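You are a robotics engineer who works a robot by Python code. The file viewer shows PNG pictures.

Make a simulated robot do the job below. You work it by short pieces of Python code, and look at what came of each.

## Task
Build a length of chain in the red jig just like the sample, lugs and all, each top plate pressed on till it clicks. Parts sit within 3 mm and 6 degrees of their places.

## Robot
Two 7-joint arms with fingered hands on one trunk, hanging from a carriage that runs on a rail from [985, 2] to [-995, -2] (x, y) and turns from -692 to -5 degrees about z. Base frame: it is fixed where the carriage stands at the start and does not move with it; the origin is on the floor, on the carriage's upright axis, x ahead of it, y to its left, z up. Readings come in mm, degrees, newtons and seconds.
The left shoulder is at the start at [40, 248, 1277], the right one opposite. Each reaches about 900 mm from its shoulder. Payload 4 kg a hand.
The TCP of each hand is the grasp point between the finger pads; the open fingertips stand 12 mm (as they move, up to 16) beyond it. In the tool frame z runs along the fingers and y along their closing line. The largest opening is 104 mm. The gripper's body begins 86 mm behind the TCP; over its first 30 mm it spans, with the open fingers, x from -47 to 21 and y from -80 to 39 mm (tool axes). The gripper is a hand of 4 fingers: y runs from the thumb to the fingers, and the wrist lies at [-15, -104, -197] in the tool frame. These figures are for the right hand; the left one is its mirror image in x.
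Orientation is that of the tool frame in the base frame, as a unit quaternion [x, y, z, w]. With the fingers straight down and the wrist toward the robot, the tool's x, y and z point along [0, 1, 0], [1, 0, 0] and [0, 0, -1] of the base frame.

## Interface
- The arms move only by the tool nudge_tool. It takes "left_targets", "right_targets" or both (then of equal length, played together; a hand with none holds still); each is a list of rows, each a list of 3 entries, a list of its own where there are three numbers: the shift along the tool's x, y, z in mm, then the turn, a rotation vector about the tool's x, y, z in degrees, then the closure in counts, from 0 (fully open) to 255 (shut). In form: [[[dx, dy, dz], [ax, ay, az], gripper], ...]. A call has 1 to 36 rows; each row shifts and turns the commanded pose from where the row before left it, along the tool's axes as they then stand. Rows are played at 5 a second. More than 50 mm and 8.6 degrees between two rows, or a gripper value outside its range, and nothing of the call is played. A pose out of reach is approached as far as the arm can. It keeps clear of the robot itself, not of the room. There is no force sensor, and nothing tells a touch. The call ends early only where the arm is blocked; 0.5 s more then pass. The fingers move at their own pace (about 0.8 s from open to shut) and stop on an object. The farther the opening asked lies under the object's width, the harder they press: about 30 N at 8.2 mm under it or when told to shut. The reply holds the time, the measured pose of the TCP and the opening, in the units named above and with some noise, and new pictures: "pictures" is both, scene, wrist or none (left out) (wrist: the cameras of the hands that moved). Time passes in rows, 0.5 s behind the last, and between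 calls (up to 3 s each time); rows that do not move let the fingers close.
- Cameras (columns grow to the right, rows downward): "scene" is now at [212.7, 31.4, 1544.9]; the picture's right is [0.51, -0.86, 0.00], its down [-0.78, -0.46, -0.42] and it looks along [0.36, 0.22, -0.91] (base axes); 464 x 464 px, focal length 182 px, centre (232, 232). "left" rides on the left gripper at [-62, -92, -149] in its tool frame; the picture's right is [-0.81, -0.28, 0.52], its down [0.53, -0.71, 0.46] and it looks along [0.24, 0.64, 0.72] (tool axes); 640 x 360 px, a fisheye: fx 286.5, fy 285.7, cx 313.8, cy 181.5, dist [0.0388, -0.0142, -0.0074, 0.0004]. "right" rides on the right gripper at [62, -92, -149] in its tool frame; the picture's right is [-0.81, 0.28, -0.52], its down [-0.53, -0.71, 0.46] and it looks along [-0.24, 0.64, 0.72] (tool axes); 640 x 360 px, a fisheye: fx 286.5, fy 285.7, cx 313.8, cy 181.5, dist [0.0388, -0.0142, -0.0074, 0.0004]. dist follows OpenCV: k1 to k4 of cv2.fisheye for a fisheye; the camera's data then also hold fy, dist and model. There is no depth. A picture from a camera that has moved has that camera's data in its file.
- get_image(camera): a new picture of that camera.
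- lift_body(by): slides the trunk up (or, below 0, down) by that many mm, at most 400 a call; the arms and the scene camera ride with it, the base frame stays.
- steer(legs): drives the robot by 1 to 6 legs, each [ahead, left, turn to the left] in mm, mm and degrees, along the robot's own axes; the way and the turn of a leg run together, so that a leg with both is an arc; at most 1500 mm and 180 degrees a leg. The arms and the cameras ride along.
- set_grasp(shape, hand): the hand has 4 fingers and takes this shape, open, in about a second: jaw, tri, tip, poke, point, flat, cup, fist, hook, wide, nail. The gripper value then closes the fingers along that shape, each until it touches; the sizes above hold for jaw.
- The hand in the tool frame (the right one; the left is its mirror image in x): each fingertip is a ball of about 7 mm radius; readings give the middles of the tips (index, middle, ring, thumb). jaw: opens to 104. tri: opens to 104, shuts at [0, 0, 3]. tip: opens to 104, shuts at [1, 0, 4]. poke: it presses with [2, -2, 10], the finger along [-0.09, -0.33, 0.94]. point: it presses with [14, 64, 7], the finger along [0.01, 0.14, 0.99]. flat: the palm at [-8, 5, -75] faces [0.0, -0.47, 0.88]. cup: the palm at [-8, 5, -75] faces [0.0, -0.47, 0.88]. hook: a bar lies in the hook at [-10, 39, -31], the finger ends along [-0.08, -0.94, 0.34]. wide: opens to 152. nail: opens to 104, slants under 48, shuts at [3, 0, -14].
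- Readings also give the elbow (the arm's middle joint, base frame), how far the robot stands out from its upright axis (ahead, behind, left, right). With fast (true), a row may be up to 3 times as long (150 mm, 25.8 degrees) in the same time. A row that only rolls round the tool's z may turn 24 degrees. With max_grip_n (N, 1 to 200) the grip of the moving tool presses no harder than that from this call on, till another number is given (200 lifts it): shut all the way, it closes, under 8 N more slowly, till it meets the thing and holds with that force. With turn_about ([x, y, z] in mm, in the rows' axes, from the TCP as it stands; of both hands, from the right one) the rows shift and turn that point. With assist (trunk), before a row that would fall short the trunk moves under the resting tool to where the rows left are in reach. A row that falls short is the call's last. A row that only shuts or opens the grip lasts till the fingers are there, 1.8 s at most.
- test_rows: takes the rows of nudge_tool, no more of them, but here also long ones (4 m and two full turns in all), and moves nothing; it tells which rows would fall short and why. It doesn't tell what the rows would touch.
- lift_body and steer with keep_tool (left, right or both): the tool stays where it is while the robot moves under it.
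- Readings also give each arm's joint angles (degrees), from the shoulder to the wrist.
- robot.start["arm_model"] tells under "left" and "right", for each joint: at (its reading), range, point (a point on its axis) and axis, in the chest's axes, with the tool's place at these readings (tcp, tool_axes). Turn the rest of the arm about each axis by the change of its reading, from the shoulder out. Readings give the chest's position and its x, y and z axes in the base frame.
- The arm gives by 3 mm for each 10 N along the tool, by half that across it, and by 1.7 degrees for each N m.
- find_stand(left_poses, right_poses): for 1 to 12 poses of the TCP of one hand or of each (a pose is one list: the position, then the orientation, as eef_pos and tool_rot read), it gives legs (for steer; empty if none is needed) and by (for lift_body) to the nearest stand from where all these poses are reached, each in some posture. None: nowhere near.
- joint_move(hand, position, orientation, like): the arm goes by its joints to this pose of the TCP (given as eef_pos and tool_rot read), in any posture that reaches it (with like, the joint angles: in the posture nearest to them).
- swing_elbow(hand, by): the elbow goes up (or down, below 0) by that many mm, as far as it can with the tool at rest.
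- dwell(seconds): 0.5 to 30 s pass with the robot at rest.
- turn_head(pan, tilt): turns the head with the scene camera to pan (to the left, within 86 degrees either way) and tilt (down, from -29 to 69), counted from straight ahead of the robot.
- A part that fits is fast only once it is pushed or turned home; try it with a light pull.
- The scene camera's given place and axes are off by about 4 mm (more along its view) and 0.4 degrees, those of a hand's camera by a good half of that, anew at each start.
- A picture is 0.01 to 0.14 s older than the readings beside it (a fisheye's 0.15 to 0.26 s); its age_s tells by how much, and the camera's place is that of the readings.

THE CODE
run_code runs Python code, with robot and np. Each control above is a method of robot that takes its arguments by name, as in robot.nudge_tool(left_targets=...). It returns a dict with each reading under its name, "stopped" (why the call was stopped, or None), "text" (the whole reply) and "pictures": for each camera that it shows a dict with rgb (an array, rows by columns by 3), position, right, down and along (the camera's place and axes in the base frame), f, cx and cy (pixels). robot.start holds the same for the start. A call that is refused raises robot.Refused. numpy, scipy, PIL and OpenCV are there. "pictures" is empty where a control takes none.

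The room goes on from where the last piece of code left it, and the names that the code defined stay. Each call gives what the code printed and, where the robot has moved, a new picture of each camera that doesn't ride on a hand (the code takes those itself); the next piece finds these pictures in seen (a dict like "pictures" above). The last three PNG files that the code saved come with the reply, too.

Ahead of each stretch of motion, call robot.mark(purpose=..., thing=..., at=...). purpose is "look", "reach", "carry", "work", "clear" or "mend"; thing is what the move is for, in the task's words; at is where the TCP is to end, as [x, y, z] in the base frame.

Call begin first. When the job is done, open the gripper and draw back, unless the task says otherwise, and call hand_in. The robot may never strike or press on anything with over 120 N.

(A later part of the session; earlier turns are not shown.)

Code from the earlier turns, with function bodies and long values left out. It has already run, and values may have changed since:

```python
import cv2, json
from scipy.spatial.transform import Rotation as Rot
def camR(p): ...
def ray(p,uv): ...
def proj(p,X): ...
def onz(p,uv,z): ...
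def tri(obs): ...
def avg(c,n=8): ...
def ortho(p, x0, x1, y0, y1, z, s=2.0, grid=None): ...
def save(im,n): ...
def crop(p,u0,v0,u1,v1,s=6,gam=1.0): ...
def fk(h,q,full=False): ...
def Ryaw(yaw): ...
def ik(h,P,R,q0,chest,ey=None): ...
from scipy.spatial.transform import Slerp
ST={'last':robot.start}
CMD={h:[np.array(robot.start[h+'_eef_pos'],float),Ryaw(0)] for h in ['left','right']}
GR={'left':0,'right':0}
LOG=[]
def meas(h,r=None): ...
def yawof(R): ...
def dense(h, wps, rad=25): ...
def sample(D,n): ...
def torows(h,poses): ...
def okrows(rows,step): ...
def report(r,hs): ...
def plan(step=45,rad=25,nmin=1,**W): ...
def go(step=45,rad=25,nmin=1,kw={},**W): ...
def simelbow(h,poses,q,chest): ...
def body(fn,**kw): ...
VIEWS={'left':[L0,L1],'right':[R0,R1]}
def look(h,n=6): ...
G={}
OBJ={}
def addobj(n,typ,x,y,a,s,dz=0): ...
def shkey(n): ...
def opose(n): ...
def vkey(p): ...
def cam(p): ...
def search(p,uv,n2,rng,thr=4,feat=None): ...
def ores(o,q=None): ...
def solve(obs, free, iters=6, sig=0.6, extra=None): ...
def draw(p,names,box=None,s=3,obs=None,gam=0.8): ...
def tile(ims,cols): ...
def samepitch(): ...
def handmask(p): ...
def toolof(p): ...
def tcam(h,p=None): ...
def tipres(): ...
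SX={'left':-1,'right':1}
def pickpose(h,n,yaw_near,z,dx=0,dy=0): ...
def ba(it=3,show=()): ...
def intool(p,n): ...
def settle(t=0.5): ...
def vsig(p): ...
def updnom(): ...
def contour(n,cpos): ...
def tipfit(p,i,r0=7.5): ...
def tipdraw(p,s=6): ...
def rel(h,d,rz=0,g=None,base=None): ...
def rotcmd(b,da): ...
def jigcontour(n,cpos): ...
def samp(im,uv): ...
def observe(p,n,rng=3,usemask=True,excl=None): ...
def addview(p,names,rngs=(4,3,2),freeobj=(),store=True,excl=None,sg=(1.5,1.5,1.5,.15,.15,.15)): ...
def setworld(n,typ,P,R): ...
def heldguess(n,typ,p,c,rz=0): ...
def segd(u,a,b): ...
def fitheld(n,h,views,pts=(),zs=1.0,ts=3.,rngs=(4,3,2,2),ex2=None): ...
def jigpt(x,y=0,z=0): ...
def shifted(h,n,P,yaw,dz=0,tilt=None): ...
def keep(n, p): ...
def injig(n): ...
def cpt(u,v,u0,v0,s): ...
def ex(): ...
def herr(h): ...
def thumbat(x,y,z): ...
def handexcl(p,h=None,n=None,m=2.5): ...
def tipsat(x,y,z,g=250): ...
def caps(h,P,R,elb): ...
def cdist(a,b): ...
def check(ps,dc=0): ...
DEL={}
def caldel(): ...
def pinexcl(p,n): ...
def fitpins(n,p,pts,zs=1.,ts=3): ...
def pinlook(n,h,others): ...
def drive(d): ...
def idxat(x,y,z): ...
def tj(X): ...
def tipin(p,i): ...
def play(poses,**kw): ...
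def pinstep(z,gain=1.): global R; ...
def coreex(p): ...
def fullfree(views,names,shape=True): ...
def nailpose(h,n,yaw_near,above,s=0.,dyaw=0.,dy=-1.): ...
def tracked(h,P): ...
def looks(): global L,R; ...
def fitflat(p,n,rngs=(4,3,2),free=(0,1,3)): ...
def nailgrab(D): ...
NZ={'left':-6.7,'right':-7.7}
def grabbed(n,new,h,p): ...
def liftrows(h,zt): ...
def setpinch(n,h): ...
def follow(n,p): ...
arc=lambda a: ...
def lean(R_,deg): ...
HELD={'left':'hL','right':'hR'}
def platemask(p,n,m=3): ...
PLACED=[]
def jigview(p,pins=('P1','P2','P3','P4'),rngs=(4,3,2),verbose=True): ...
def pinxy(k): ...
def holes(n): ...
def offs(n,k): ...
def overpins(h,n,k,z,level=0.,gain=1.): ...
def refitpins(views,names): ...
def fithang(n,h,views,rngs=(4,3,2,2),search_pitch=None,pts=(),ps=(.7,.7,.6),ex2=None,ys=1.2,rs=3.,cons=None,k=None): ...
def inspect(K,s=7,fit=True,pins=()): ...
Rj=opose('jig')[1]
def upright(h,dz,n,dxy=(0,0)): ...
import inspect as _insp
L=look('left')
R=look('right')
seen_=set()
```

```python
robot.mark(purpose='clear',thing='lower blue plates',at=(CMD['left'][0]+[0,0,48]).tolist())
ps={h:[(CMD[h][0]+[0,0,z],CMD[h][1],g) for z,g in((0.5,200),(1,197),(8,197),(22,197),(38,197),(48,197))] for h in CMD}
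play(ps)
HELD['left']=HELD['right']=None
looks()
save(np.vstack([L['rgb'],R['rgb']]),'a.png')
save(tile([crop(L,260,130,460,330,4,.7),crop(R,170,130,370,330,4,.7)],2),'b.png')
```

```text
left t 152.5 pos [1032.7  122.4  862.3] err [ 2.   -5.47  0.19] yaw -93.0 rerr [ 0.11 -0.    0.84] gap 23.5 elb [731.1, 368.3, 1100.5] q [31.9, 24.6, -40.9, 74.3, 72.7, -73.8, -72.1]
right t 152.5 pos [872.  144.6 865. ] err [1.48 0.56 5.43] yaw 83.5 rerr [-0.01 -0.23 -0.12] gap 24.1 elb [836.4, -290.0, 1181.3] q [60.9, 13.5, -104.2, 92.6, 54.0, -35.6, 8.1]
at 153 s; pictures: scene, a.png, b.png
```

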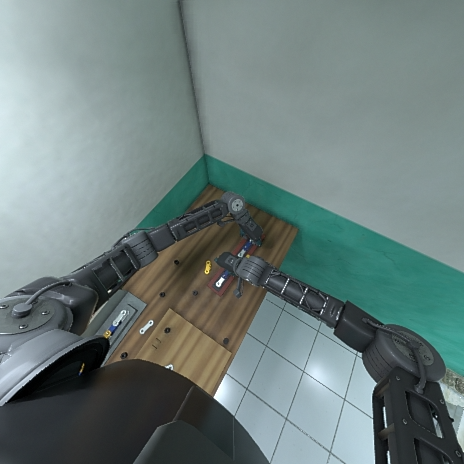

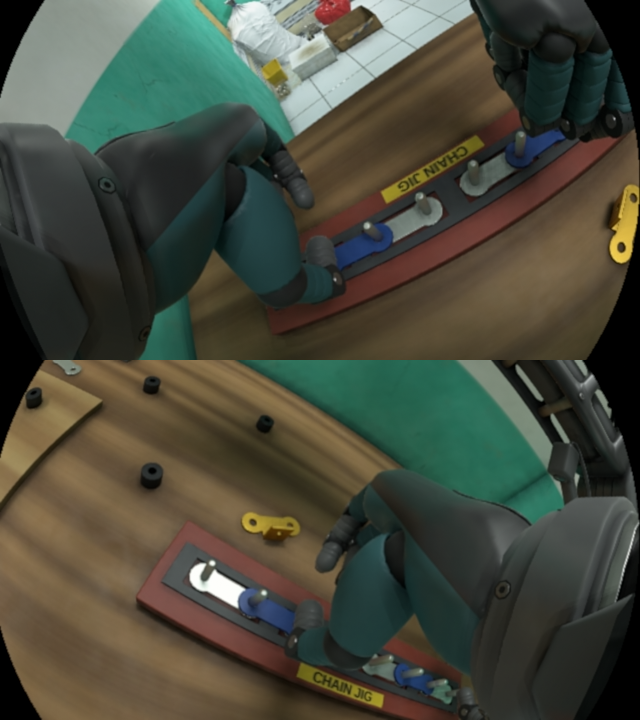

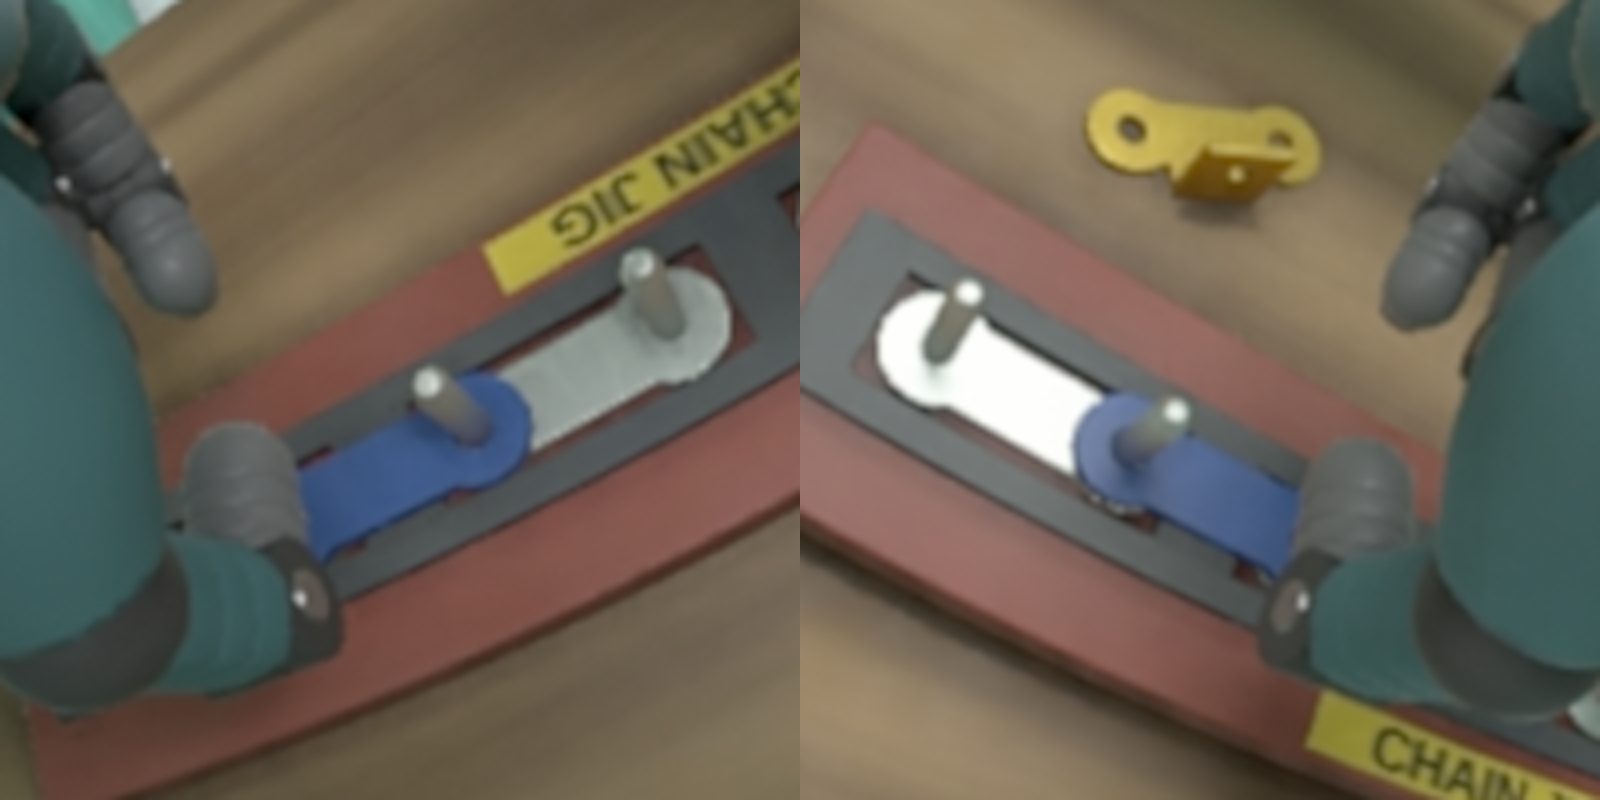

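```python
ja=G['jig'][3]
def putjig(n,typ,x,z,y=0):
    setworld(n,typ,jigpt(x,y,z),opose('jig')[1])
putjig('L1','blue',-80,2.5);putjig('L3','blue',80,2.5);PLACED[:]=['L1','L3']
for p in (L,R): jigview(p,('P1','P2','P3'))
def allpinex(p):
    E=[pinexcl(p,n) for n in('P1','P2','P3','P4')];return lambda X,uv,T:np.any([e(X,uv,T) for e in E],0)
def bothex(p):
    oh='left' if p['h']=='right' else 'right';a=handexcl(p,oh,None,3);b=allpinex(p);return lambda X,uv,T:a(X,uv,T)|b(X,uv,T)
def fitplaced(n,views,rngs=(4,3,2,2),holes_=False):
    for rng in rngs:
        ob=[]
        for p in views:
            e=bothex(p);o=observe(p,n,rng,False,lambda X,uv,T:e(X,uv,T)|((T==1)&(not holes_)))
            if o: ob.append(o)
        sd=solve(ob,{n:(range(6),None,[5,5,5,5,10,5])},3,sig=.8)
    print(n,'jig',injig(n),'sd',sd[n],[(len(o['uv']),round(float(np.median(np.abs(ores(o)))),2)) for o in ob]);return ob
ob=fitplaced('L1',[L,R])+fitplaced('L3',[L,R])
save(tile([draw(L,['L1','P2'],[450,105,590,205],6,ob),draw(R,['L1','P1'],[180,185,320,285],6,ob),draw(L,['L3','P3'],[310,180,450,280],6,ob),draw(R,['L3','P4'],[350,260,490,360],6,ob)],2),'a.png')
```

```text
v_left45 [-0.34 -2.12  1.81 -0.07  0.02 -0.03] sd [0.4  0.47 0.8 ] {'jig': (65, 0.1), 'P2': (35, 0.15), 'P3': (33, 0.39)}
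v_right52 [-0.13 -0.45  0.75 -0.    0.02 -0.05] sd [0.37 0.4  0.42] {'jig': (102, 0.07), 'P1': (35, 0.16), 'P3': (16, 0.61)}
L1 jig (array([-79.89,   0.8 ,   3.62]), np.float64(0.573393026704764), array([-0.75,  8.84])) sd [0.24 0.13 0.25 0.45 0.88 2.64] [(37, 0.19), (37, 0.27)]
L3 jig (array([80.3 ,  1.11,  4.11]), np.float64(0.10529785981360362), array([-1.33,  2.46])) sd [0.26 0.14 0.26 0.48 0.71 2.4 ] [(37, 0.21), (46, 0.39)]
at 153 s; pictures: a.png
```

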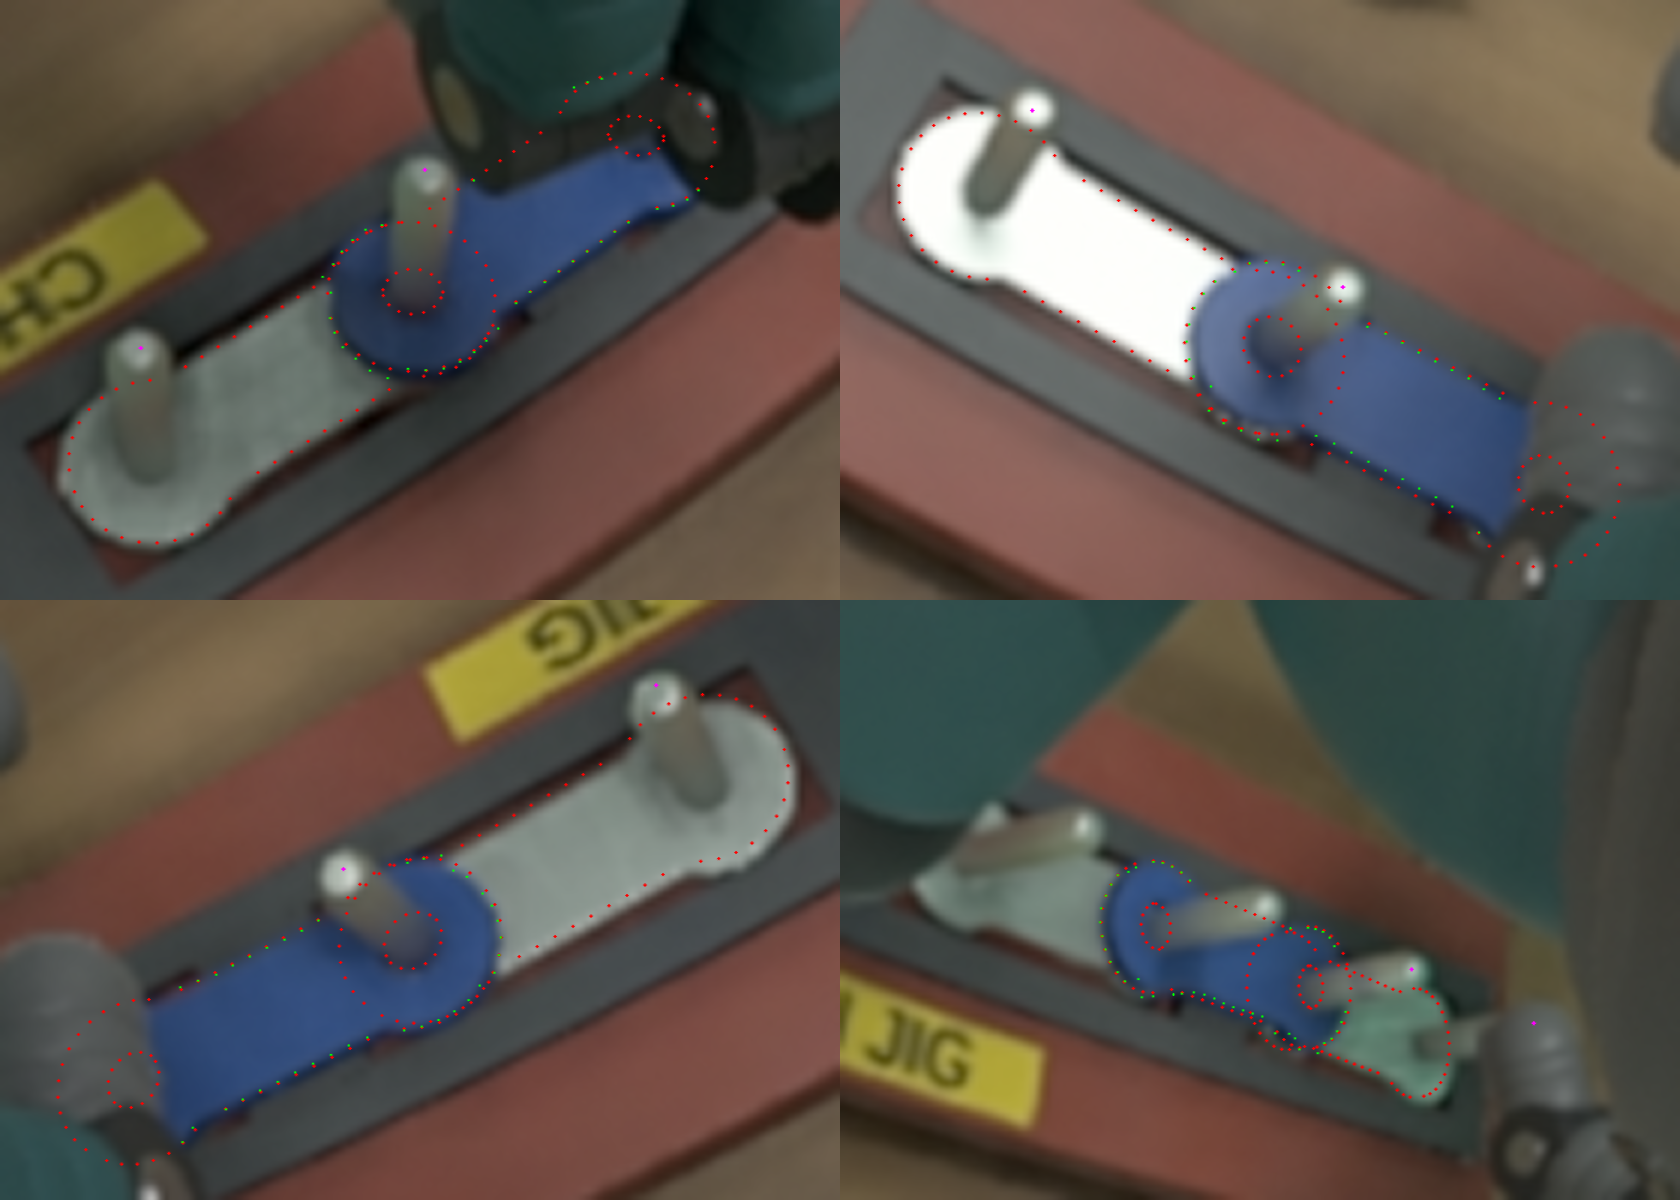

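```python
for n in('L1','L3'): G[n][4:6]=0;G[n][2]=817.3
for h in VIEWS:
    print(h,[(p['id'],np.round(p['cmd'][0]).astype(int).tolist(),round(yawof(p['cmd'][1]))) for p in VIEWS[h] if p['cmd'][0][0]<800])
save(tile([VIEWS['left'][i]['rgb'] for i in (0,1,2,3,4,5)],2),'a.png')
```

```text
Traceback (most recent call last):
  File "code93", line 3, in <module>
    print(h,[(p['id'],np.round(p['cmd'][0]).astype(int).tolist(),round(yawof(p['cmd'][1]))) for p in VIEWS[h] if p['cmd'][0][0]<800])
                                                                                                                 ~^^^^^^^
KeyError: 'cmd'
at 153 s; pictures: none, as the robot has not moved
```

```python
for h in VIEWS:
    print(h,[(p['id'],np.round(p['position']).astype(int).tolist()) for p in VIEWS[h] if p['position'][0]<700])
save(tile([VIEWS['left'][i]['rgb'] for i in (0,1,2,3,4,5)],2),'a.png')
```

```text
left [(0, [451, 249, 1270]), (1, [449, 249, 1339]), (2, [433, 60, 1041]), (3, [436, 67, 962]), (4, [436, 66, 962]), (5, [436, 66, 952]), (6, [437, 64, 952]), (7, [436, 66, 1020]), (20, [499, -117, 1034]), (21, [482, -110, 983]), (22, [482, -108, 996]), (23, [489, 68, 1039]), (31, [590, 55, 1020]), (32, [592, 59, 952]), (33, [591, 61, 944]), (34, [595, 61, 1008]), (35, [595, 61, 1008]), (36, [594, 60, 1009])]
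right [(0, [361, -5, 1222]), (1, [362, -4, 1292]), (2, [185, 43, 1041]), (3, [186, 30, 961]), (4, [186, 30, 962]), (5, [190, 30, 952]), (6, [189, 30, 952]), (7, [188, 28, 1020]), (20, [264, -71, 1051]), (21, [264, -71, 1051]), (22, [264, -71, 1051]), (23, [315, 67, 981]), (24, [317, 83, 1037]), (25, [318, 41, 978]), (26, [317, 40, 979]), (27, [317, 40, 979]), (37, [328, 0, 1020]), (38, [343, 5, 962]), (39, [342, 4, 952]), (40, [343, 3, 1009]), (41, [400, -40, 956]), (42, [399, -36, 951]), (43, [398, -37, 969])]
at 153 s; pictures: a.png
```

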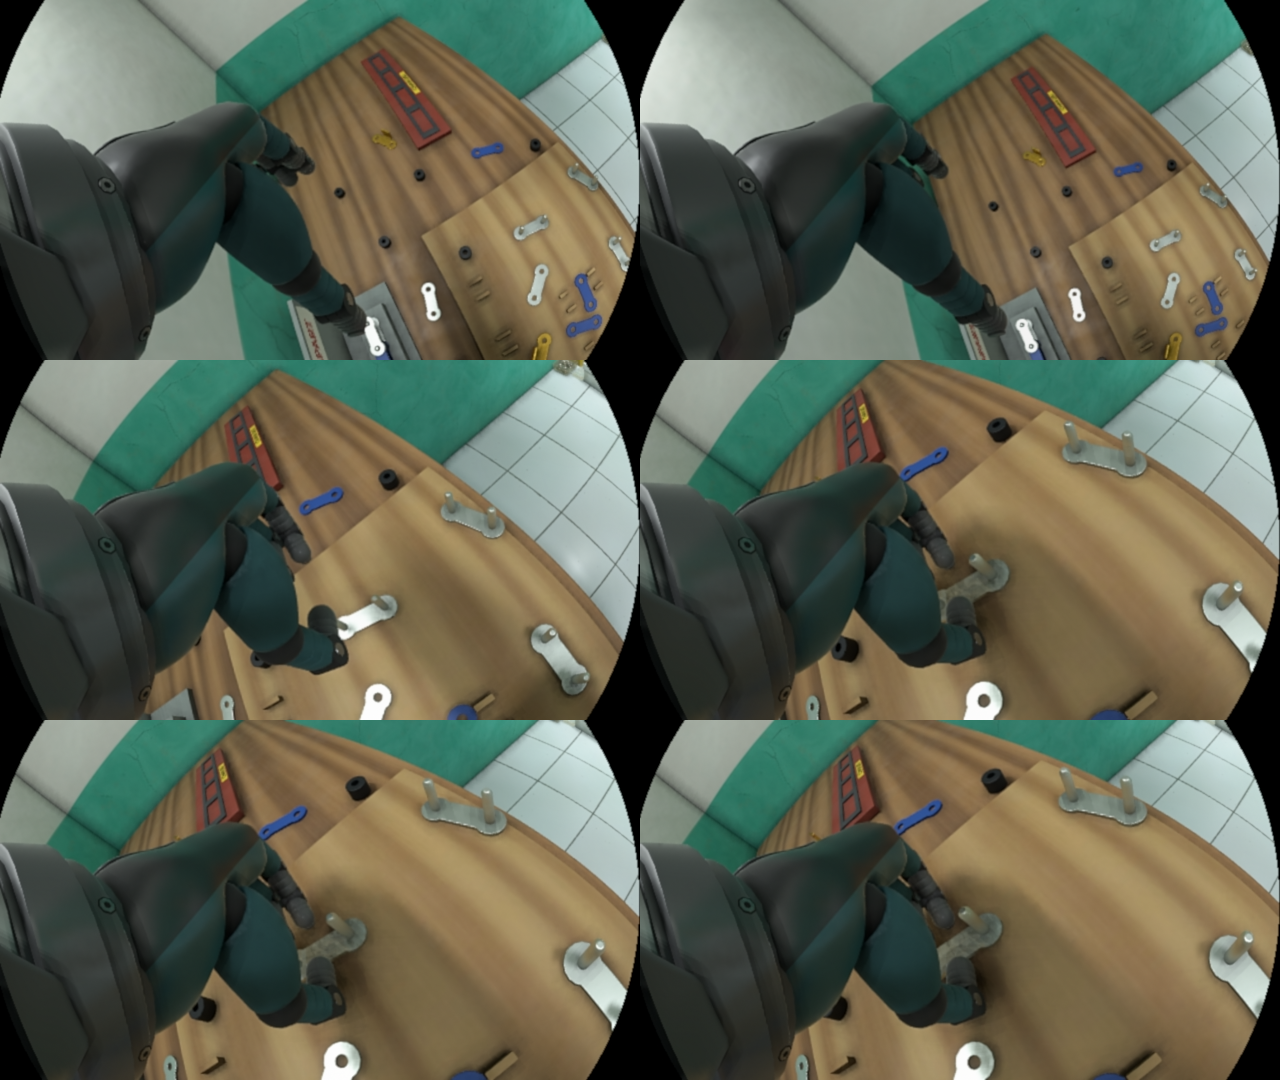

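```python
def resync():
    for h in CMD:
        ms=[meas(h,r) for r in [ST['last']]];P,Rr=ms[0];CMD[h]=[P.copy(),Rr.copy()]
resync()
print(CMD)
D=-416
Pr,Rr=nailpose('right','b4',-21,45)
tl=np.array([G['r2'][0],G['r2'][1],868.])
ps=plan(40,25,left=[(CMD['left'][0]+[0,25,18],Ryaw(-85),197),(tl+[-D,0,0],Ryaw(-25),197)],right=[(CMD['right'][0]+[-15,-5,10],Ryaw(70),197),(Pr+[-D,0,8],Rr,197)])
check(ps)
```

```text
{'left': [array([1032.9,  122.6,  862.2]), array([[ 1.  , -0.05,  0.  ],
       [-0.05, -1.  ,  0.  ],
       [-0.  , -0.  , -1.  ]])], 'right': [array([872. , 144.7, 864.8]), array([[-0.99,  0.11,  0.  ],
       [ 0.11,  0.99, -0.  ],
       [-0.  ,  0.  , -1.  ]])]}
left q [ 10.  40. -18.  90.  49. -52. -14.] elb [631.0, 449.0, 1099.0] max elbow y 449.0 ikerr 0.0
right q [  19.    0.  -88.   96.  -17. -108.  103.] elb [663.0, -217.0, 1039.0] max elbow y -217.0 ikerr 0.0
rows 14 clear [ 65.  75.  85.  95. 106. 117. 129. 141. 154. 167. 178. 170. 163. 161.]
every row is in reach
at 153 s; pictures: scene
```

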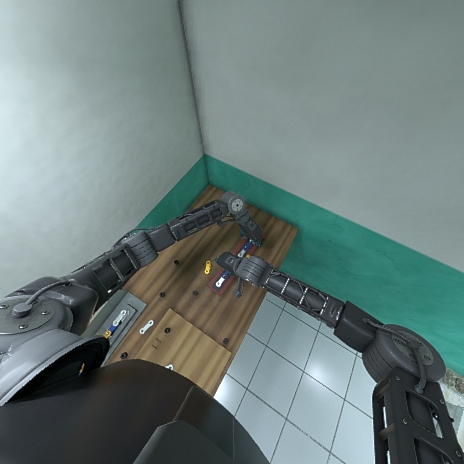

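```python
prev=None
for r,c in LOG:
    e=np.array(r['left_elbow'])-[r['chest position'][0],0,0]
    if prev is None or np.linalg.norm(e-prev)>15: print(r['t'],(np.array(r['left_eef_pos'])-[r['chest position'][0],0,0]).round(0),round(yawof(meas('left',r)[1])),'elb',e.round(0),r['left_joint angles'])
    prev=e
print([j['range'] for j in robot.start['arm_model']['left']['joints']] if 'joints' in robot.start['arm_model']['left'] else robot.start['arm_model']['left'])
```

```text
10.2 [532. 110. 889.] -8 elb [ 132.  323. 1046.] [12.2, 15.9, -31.4, 99.9, 3.9, -68.4, 27.0]
24.2 [506. 127. 850.] -95 elb [ 214.  380. 1105.] [32.3, 26.7, -44.7, 74.1, 76.0, -71.5, -74.2]
25.9 [497. 127. 813.] -99 elb [ 214.  365. 1096.] [31.3, 24.0, -44.5, 66.6, 79.1, -71.0, -85.0]
52.0 [542. -22. 885.] 21 elb [ 201.  213. 1070.] [27.3, -2.2, -50.5, 77.5, -15.3, -84.2, 70.4]
62.4 [524. -18. 832.] 21 elb [ 187.  216. 1058.] [23.6, -1.2, -51.7, 74.3, -17.9, -78.7, 74.1]
76.8 [564. 124. 888.] -5 elb [ 185.  363. 1079.] [24.2, 24.6, -43.6, 93.9, 11.0, -66.0, 40.1]
95.0 [557. 122. 842.] -4 elb [ 176.  354. 1068.] [21.7, 22.6, -44.8, 88.7, 6.8, -60.7, 42.5]
103.1 [579. 132. 901.] -3 elb [ 195.  363. 1085.] [26.0, 24.0, -42.5, 92.6, 11.9, -67.2, 39.7]
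115.3 [475.  78. 870.] -22 elb [ 144.  387. 1071.] [17.0, 29.3, -49.1, 105.1, 13.1, -61.4, 32.2]
119.5 [479.  82. 801.] -22 elb [ 136.  373. 1062.] [15.2, 26.6, -50.3, 94.0, 10.2, -51.3, 31.6]
124.7 [482.  85. 857.] -21 elb [ 143.  386. 1068.] [16.6, 29.0, -48.3, 102.9, 13.4, -59.4, 30.9]
136.3 [509. 122. 856.] -94 elb [ 229.  357. 1106.] [34.6, 22.5, -42.0, 68.0, 75.3, -78.2, -72.8]
140.8 [513. 123. 840.] -94 elb [ 246.  336. 1110.] [37.4, 18.6, -42.8, 58.6, 75.9, -79.7, -74.7]
149.5 [516. 122. 814.] -93 elb [ 214.  351. 1094.] [31.3, 21.6, -41.9, 66.0, 72.6, -69.8, -78.3]
152.5 [515. 122. 862.] -93 elb [ 213.  368. 1100.] [31.9, 24.6, -40.9, 74.3, 72.7, -73.8, -72.1]
{'at': [32.2, 31.67, -4.43, 116.95, 32.39, -105.91, 17.96], 'range': [[-66.0, 170.0], [-23.0, 147.0], [-147.0, 147.0], [2.0, 144.0], [-164.0, 164.0], [-115.0, 115.0], [-172.0, 172.0]], 'point': [[40.0, 176.5, 0.0], [40.0, 248.3, 0.0], [84.1, 299.4, -70.1], [213.8, 416.6, -218.4], [301.9, 396.7, -144.7], [437.1, 325.8, 39.3], [470.2, 325.8, -4.7]], 'axis': [[0.0, -1.0, 0.0], [0.8462, 0.0, 0.5328], [-0.4535, -0.525, 0.7202], [0.2135, -0.8485, -0.4841], [-0.5657, 0.2966, -0.7694], [-0.2463, -0.9512, -0.1856], [-0.6018, 0.0, 0.7987]], 'slides': [False, False, False, False, False, False, False], 'tcp': [541.6, 310.8, -158.0], 'tool_axes': [[0.0, 1.0, 0.0], [1.0, 0.0, -0.0001], [-0.0001, 0.0, -1.0]]}
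at 153 s; pictures: none, as the robot has not moved
```

```python
r=ST['last'];ch=np.array(r['chest position']);q0=np.array(r['left_joint angles'])
for ey in (368,330,300,270,240,210):
    q,e,pts=ik('left',*CMD['left'],q0,ch,ey);E,qf=simelbow('left',ps['left'],q,ch)
    print(ey,q.round(0),round(e,2),pts[3].round(0),'->',qf.round(0),E[-1],max(x[0][1] for x in E))
```

```text
368 [ 31.  25. -40.  75.  72. -74. -72.] 0.0 [ 733.  369. 1098.] -> [ 10.  39. -18.  90.  49. -53. -14.] ([631.0, 447.0, 1097.0], np.float64(0.0)) 447.0
330 [ 25.  17. -26.  75.  61. -82. -75.] 0.0 [ 717.  331. 1073.] -> [  7.  23.  -1.  90.  39. -63. -27.] ([624.0, 376.0, 1053.0], np.float64(0.0)) 378.0
300 [ 23.  11. -17.  75.  53. -87. -79.] 0.0 [ 709.  301. 1062.] -> [  7.  13.   8.  90.  33. -68. -35.] ([629.0, 327.0, 1038.0], np.float64(0.0)) 332.0
270 [ 21.   5. -10.  75.  45. -92. -83.] 0.0 [ 703.  271. 1055.] -> [  9.   5.  16.  90.  27. -72. -43.] ([639.0, 285.0, 1032.0], np.float64(0.0)) 291.0
240 [ 21.  -1.  -2.  75.  37. -95. -87.] 0.0 [ 701.  241. 1053.] -> [ 12.  -2.  23.  90.  21. -75. -49.] ([651.0, 248.0, 1034.0], np.float64(0.0)) 253.0
210 [ 21.  -7.   5.  75.  29. -98. -91.] 0.0 [ 701.  211. 1055.] -> [ 15.  -9.  30.  90.  15. -77. -56.] ([667.0, 216.0, 1040.0], np.float64(0.0)) 218.0
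at 153 s; pictures: none, as the robot has not moved
```

```python
robot.mark(purpose='reach',thing='blue plate and roller',at=Pr.tolist())
r=robot.swing_elbow(hand='left',by=-40);ST['last']=r;report(r,['left'])
ps=plan(40,25,left=[(CMD['left'][0]+[0,25,18],Ryaw(-85),197),(tl+[-D,0,0],Ryaw(-25),197)],right=[(CMD['right'][0]+[-15,-5,10],Ryaw(70),197),(Pr+[-D,0,8],Rr,197)])
play(ps)
assert ST['last']['left_elbow'][1]<410
r=robot.set_grasp(shape='tri',hand='left');ST['last']=r;GR['left']=0;print(r['left_fingertips'],r['left_finger_gap'])
drive(D)
looks()
print(ST['last']['left_fingertips'])
save(np.vstack([L['rgb'],R['rgb']]),'a.png')
```

```text
left t 154.1 pos [1032.9  123.8  863.8] err [0.  1.2 1.6] yaw -93.0 rerr [-0.11  0.    0.  ] gap 23.5 elb [709.7, 307.0, 1064.9] q [23.9, 11.4, -19.4, 74.1, 54.1, -86.3, -78.6]
left t 157.3 pos [1065.   328.1  868.4] err [0.45 2.95 0.4 ] yaw -25.1 rerr [-0.04 -0.16 -0.07] gap 23.5 elb [627.2, 342.5, 1044.1] q [8.0, 15.9, 5.1, 89.0, 34.9, -66.9, -33.7]
right t 157.3 pos [774.7 108.8 852.9] err [-2.15 -2.42 -1.46] yaw -21.2 rerr [0.03 0.16 0.12] gap 24.1 elb [663.6, -220.4, 1039.7] q [18.5, 1.1, -87.5, 97.2, -17.3, -108.0, 103.5]
[[-8.1, 58.5, 2.7], [8.3, 54.3, 3.8], [24.9, -7.3, -55.4], [0.0, -58.2, 1.7]] 95.6
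chest [90.5, 0.9, 1345.6] [628.0, 94.0, 433.0, 307.0]
left t 161.2 pos [641.5 320.2 868.7] err [-0.2   1.72  0.7 ] yaw -26.0 rerr [ 0.    0.   -0.21] gap 102.4 elb [205.0, 338.9, 1040.0] q [8.0, 15.9, 5.1, 89.0, 34.9, -66.9, -33.8]
right t 161.2 pos [350.8 105.3 851.8] err [-0.31 -3.18 -2.56] yaw -21.8 rerr [0.03 0.16 0.32] gap 24.1 elb [239.0, -224.3, 1040.1] q [18.6, 1.1, -87.4, 97.2, -17.3, -107.9, 103.4]
[[-7.5, 53.7, 4.2], [9.2, 58.7, 3.6], [24.9, -7.3, -55.4], [0.5, -58.9, 2.2]]
at 162 s; pictures: scene, a.png
```

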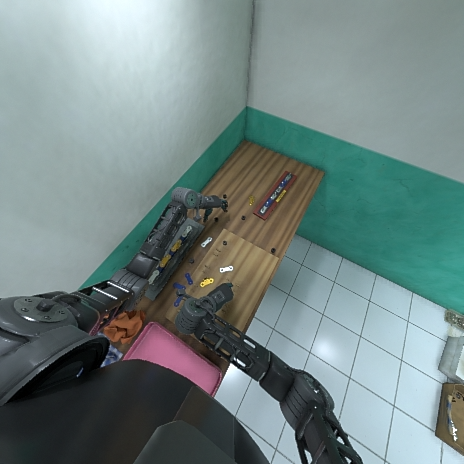

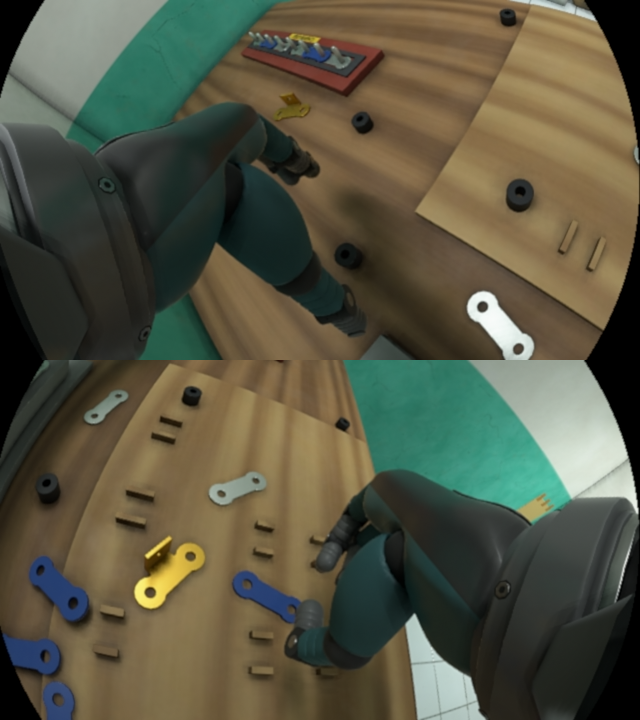

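```python
obl=addview(L,['r2','r4','r5','t2','r6'],freeobj=['r2'],store=False)
obr=addview(R,['b4','g1','t1','t2','r1','r4'],freeobj=['b4'],store=False)
print(G['r2'],G['b4'],herr('left'),herr('right'))
save(tile([draw(L,['r2'],[310,220,390,300],8,obl),draw(L,['r4'],[480,155,560,235],8,obl),draw(R,['b4'],[220,195,330,320],6,obr),ortho(cam(R),300,420,60,180,815,6,10)],2),'a.png')
```

```text
v_left46 [ 0.6   0.74  0.02 -0.02 -0.04 -0.02] {'r2': (36, 0.13), 'r4': (36, 0.1), 'r5': (36, 0.12), 't2': (79, 0.32), 'r6': (36, 0.12)}
v_right53 [-0.08  0.21 -0.88  0.03 -0.09  0.17] {'b4': (71, 0.13), 'g1': (81, 0.21), 't1': (90, 0.11), 't2': (90, 0.09), 'r1': (36, 0.18), 'r4': (36, 0.16)}
[648.1  325.05   0.     0.     0.     0.  ] [359.49 113.91   0.    68.71   0.     0.  ] [-0.    1.93 -0.15] [-0.76 -4.71 -1.83]
at 162 s; pictures: a.png
```

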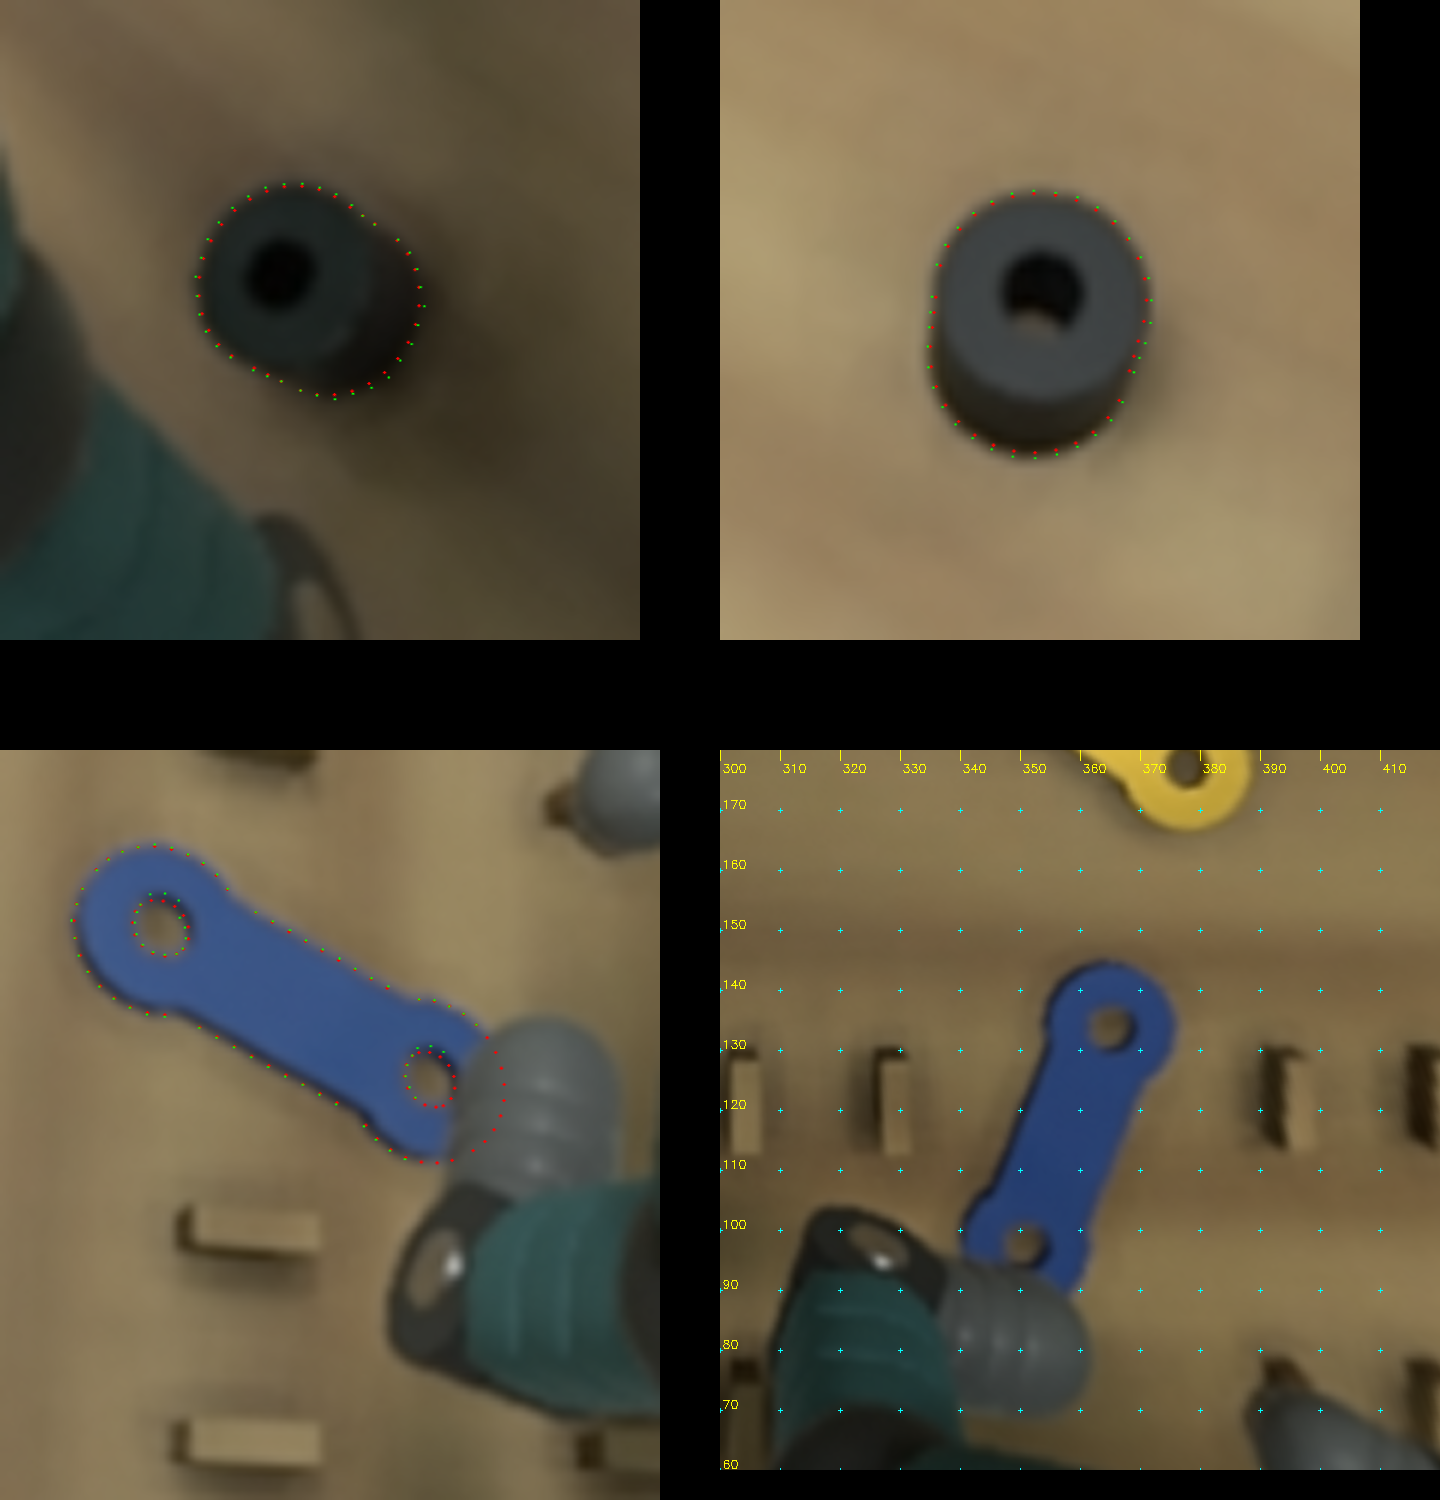

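```python
P_,Rt=toolof(R);q=cam(R)
def onx(uv,x):
    o,d=ray(q,uv);o=Rt.T@(o-P_);d=Rt.T@d;return o+d*(x-o[0])/d[0]
for x in(6,9,12): print('cap',x,onx(cpt(435,1265-750,220,195,6),x))
print('ball',onx(cpt(545,1095-750,220,195,6),1.2),R['rd']['right_fingertips'])
im=crop(R,260,130,400,320,6,.7).copy()
for X,c in(([1.2,-21,-15],(255,0,0)),([1.2,-43,-23],(0,255,0)),([1.2,-38,-32],(255,255,0))):
    u=proj(q,P_+Rt@np.array(X));cv2.circle(im,(int((u[0]-260+.5)*6),int((u[1]-130+.5)*6)),5,c,-1)
save(im,'a.png')
```

```text
cap 6 [  6.   -39.89 -14.46]
cap 9 [  9.   -42.84 -21.97]
cap 12 [ 12.   -45.79 -29.47]
ball [  1.2  -19.45 -14.47] [[2.8, 19.6, -14.1], [-9.2, -2.8, -46.6], [-25.7, -7.7, -54.5], [2.7, -20.1, -15.1]]
at 162 s; pictures: a.png
```

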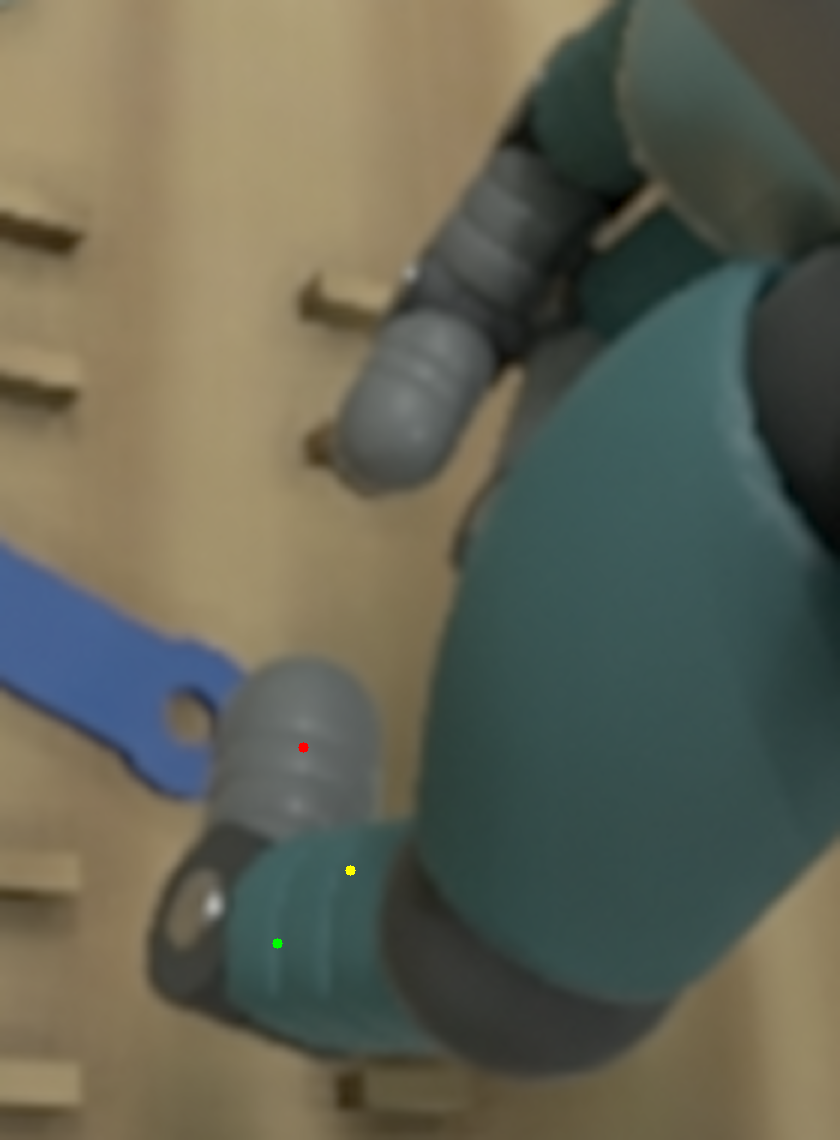

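```python
BAL={'left':-3.0,'right':0.7}
def nailpose(h,n,yaw_near,above,s=0.,dyaw=0.,dy=-1.):
    a=G[n][3]+90;a=a+180*round((yaw_near-a)/180)+dyaw
    Rr=Ryaw(a);C_,Ro=opose(n)
    return C_+Ro[:,0]*s-Rr@(np.array([BAL[h],dy,NZ[h]+above])+DEL[h]*[1,1,0]),Rr
def rolpose(h,n,yaw,above):
    Rr=Ryaw(yaw);C_=opose(n)[0]
    return C_-Rr@(np.array([-SX[h]*.6,.5,12.+above])+DEL[h]*[1,1,0]),Rr
Pr,Rr=nailpose('right','b4',-21,9,dyaw=-20);Pl,Rl=rolpose('left','r2',-26,9)
robot.mark(purpose='reach',thing='blue plate and roller',at=Pr.tolist())
a=tracked('left',Pl);b=tracked('right',Pr)
go(20,10,left=[(a+[0,0,18],Rl,160),(a,Rl,165)],right=[(b+[0,0,14],Rr,197),(b,Rr,197)])
looks();print(ST['last']['left_fingertips'],ST['last']['left_finger_gap'])
obl=addview(L,['r4','r5','t2'],store=False);obr=addview(R,['g1','t1','t2','r1','r4'],store=False)
o=fitflat(R,'b4');print('b4 in tool',intool(R,'b4')[0]-DEL['right'],intool(R,'b4')[1]);print('r2 in tool',intool(L,'r2')[0]-DEL['left'])
save(tile([draw(L,['r2'],[280,160,420,300],6),draw(R,['b4'],[220,160,360,300],6,[o])],2),'a.png')
```

```text
left t 163.0 pos [648.2 325.7 820. ] err [-0.01  2.58 -1.15] yaw -26.0 rerr [-0.04 -0.16  0.01] gap 41.2 elb [210.7, 336.8, 1043.1] q [9.3, 15.2, 4.3, 79.9, 36.2, -60.1, -38.5]
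right t 163.0 pos [361.4 113.5 811. ] err [-0.44 -3.97 -1.19] yaw -41.2 rerr [0.16 0.2  0.06] gap 24.1 elb [222.2, -176.3, 1040.4] q [16.8, -7.2, -83.9, 80.2, -15.5, -109.2, 119.4]
[[-8.9, 24.4, 4.0], [8.9, 25.6, 4.5], [24.9, -7.3, -55.4], [-0.3, -26.0, 3.0]] 36.4
v_left47 [ 0.18  0.48  0.55 -0.05  0.02  0.01] {'r4': (36, 0.13), 'r5': (36, 0.12), 't2': (71, 0.42)}
v_right54 [ 0.69  0.15 -1.26  0.11 -0.15  0.08] {'g1': (81, 0.35), 't1': (90, 0.21), 't2': (71, 0.14), 'r4': (34, 0.14)}
b4 [359.85 114.16   0.    68.9    0.     0.  ] 46 0.12
b4 in tool [ 0.48 -1.78  1.06] -19.867096425528743
r2 in tool [ 1.06  1.29 20.63]
at 163 s; pictures: scene, a.png
```

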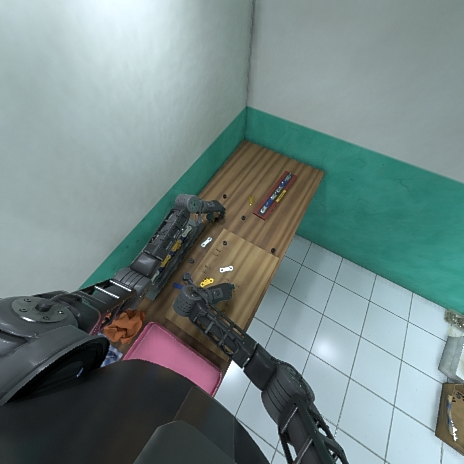

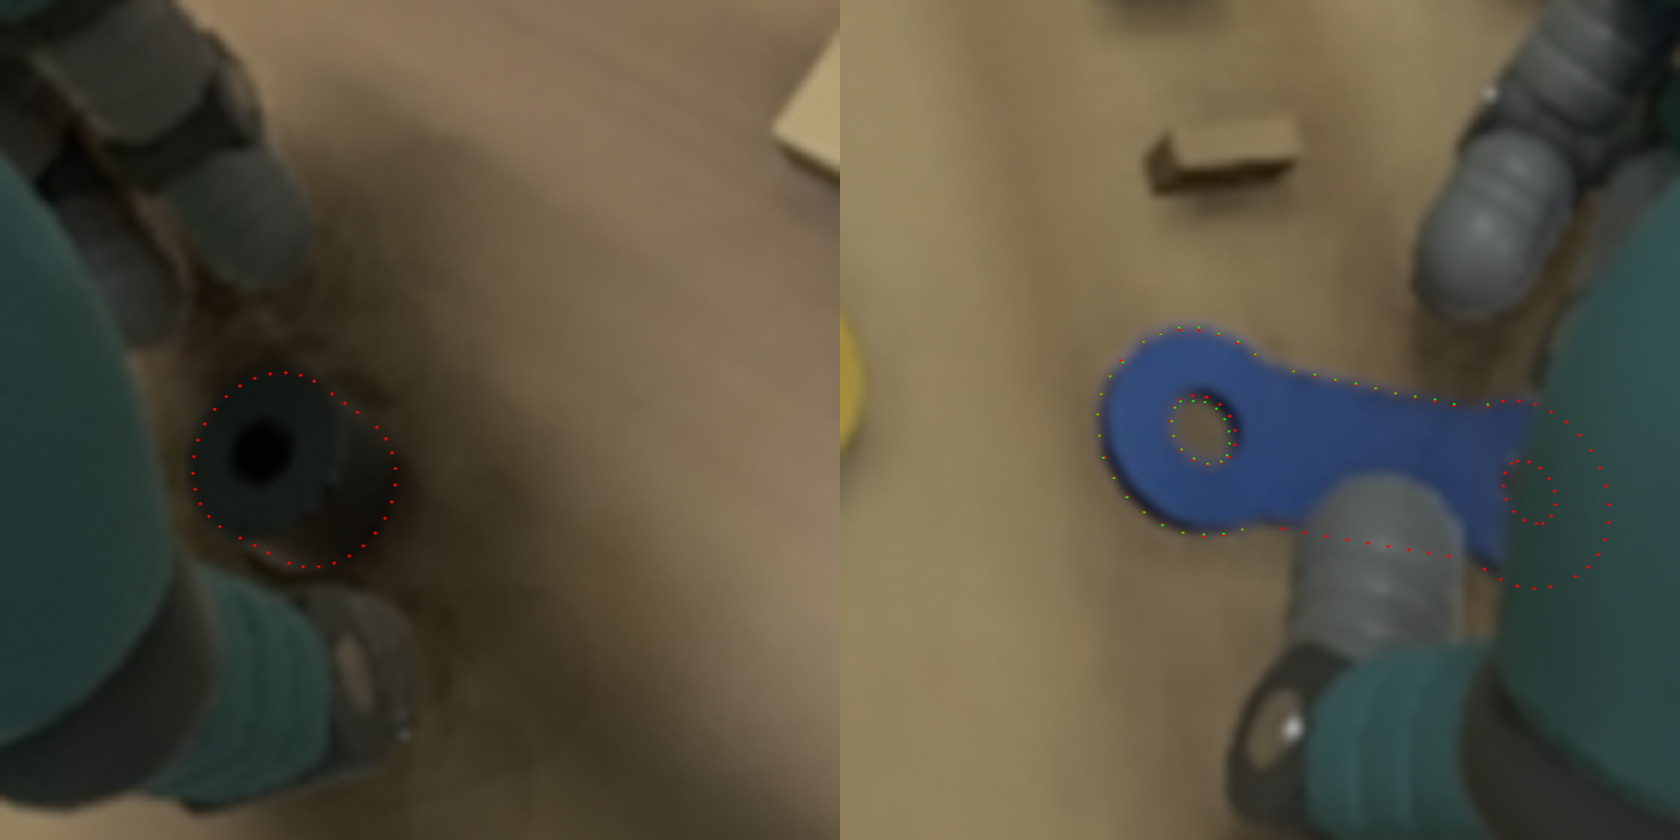

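```python
def grab2(D,fn=5):
    # D: hand -> (tool shift to contact, press)
    r=play({h:[rel(h,[d[0],d[1],d[2]*.6]),rel(h,[d[0],d[1],d[2]+pr]),rel(h,[d[0],d[1],d[2]+pr]),rel(h,[d[0],d[1],d[2]+pr],g=255)] for h,(d,pr) in D.items()},max_grip_n=fn)
    looks();print([(ST['last'][h+'_finger_gap'],ST['last'][h+'_fingertips']) for h in D])
grab2({'left':([.8,.8,8.],0),'right':([-.2,-.9,8.8],2.)})
obl=addview(L,['r4','r5','t2'],store=False);obr=addview(R,['g1','t1','t2','r4'],store=False)
o=fitflat(R,'b4',(8,6,4,3,2));print('b4 in tool',intool(R,'b4')[0]-DEL['right'],intool(R,'b4')[1]);print('r2 in tool',intool(L,'r2')[0]-DEL['left'])
save(tile([draw(L,['r2'],[280,160,420,300],6,None,.6),draw(R,['b4'],[220,160,360,300],6,[o])],2),'a.png')
```

```text
left t 165.9 pos [649.3 326.5 811.2] err [ 0.02  3.02 -1.95] yaw -25.9 rerr [-0.04 -0.16  0.11] gap 11.0 elb [215.5, 335.4, 1044.7] q [9.6, 15.1, 4.2, 78.3, 36.5, -59.0, -39.3]
right t 165.9 pos [360.9 114.1 802.1] err [-0.13 -3.81  0.71] yaw -41.2 rerr [ 0.2  -0.16  0.06] gap 14.1 elb [222.4, -176.0, 1042.1] q [16.3, -7.4, -84.1, 78.6, -16.0, -107.7, 120.0]
[(11.8, [[-9.6, 10.9, 4.4], [8.6, 13.5, 4.6], [24.2, -5.7, -63.2], [-0.5, -16.3, 2.9]]), (14.1, [[2.8, 14.2, -14.5], [-9.6, -2.3, -57.0], [-25.3, -6.3, -64.7], [3.2, -15.0, -15.8]])]
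v_left48 [ 0.51  0.03  1.22 -0.08  0.05 -0.01] {'r4': (36, 0.15), 'r5': (36, 0.12), 't2': (70, 0.34)}
v_right55 [ 0.51  0.04 -1.5   0.13 -0.2   0.17] {'g1': (81, 0.33), 't1': (90, 0.17), 't2': (53, 0.12), 'r4': (20, 0.32)}
b4 [359.82 113.82   0.    71.23   0.     0.  ] 20 0.56
b4 in tool [-0.01 -1.56 -8.11] -22.17539228878067
r2 in tool [-0.01  0.36 12.56]
at 166 s; pictures: scene, a.png
```

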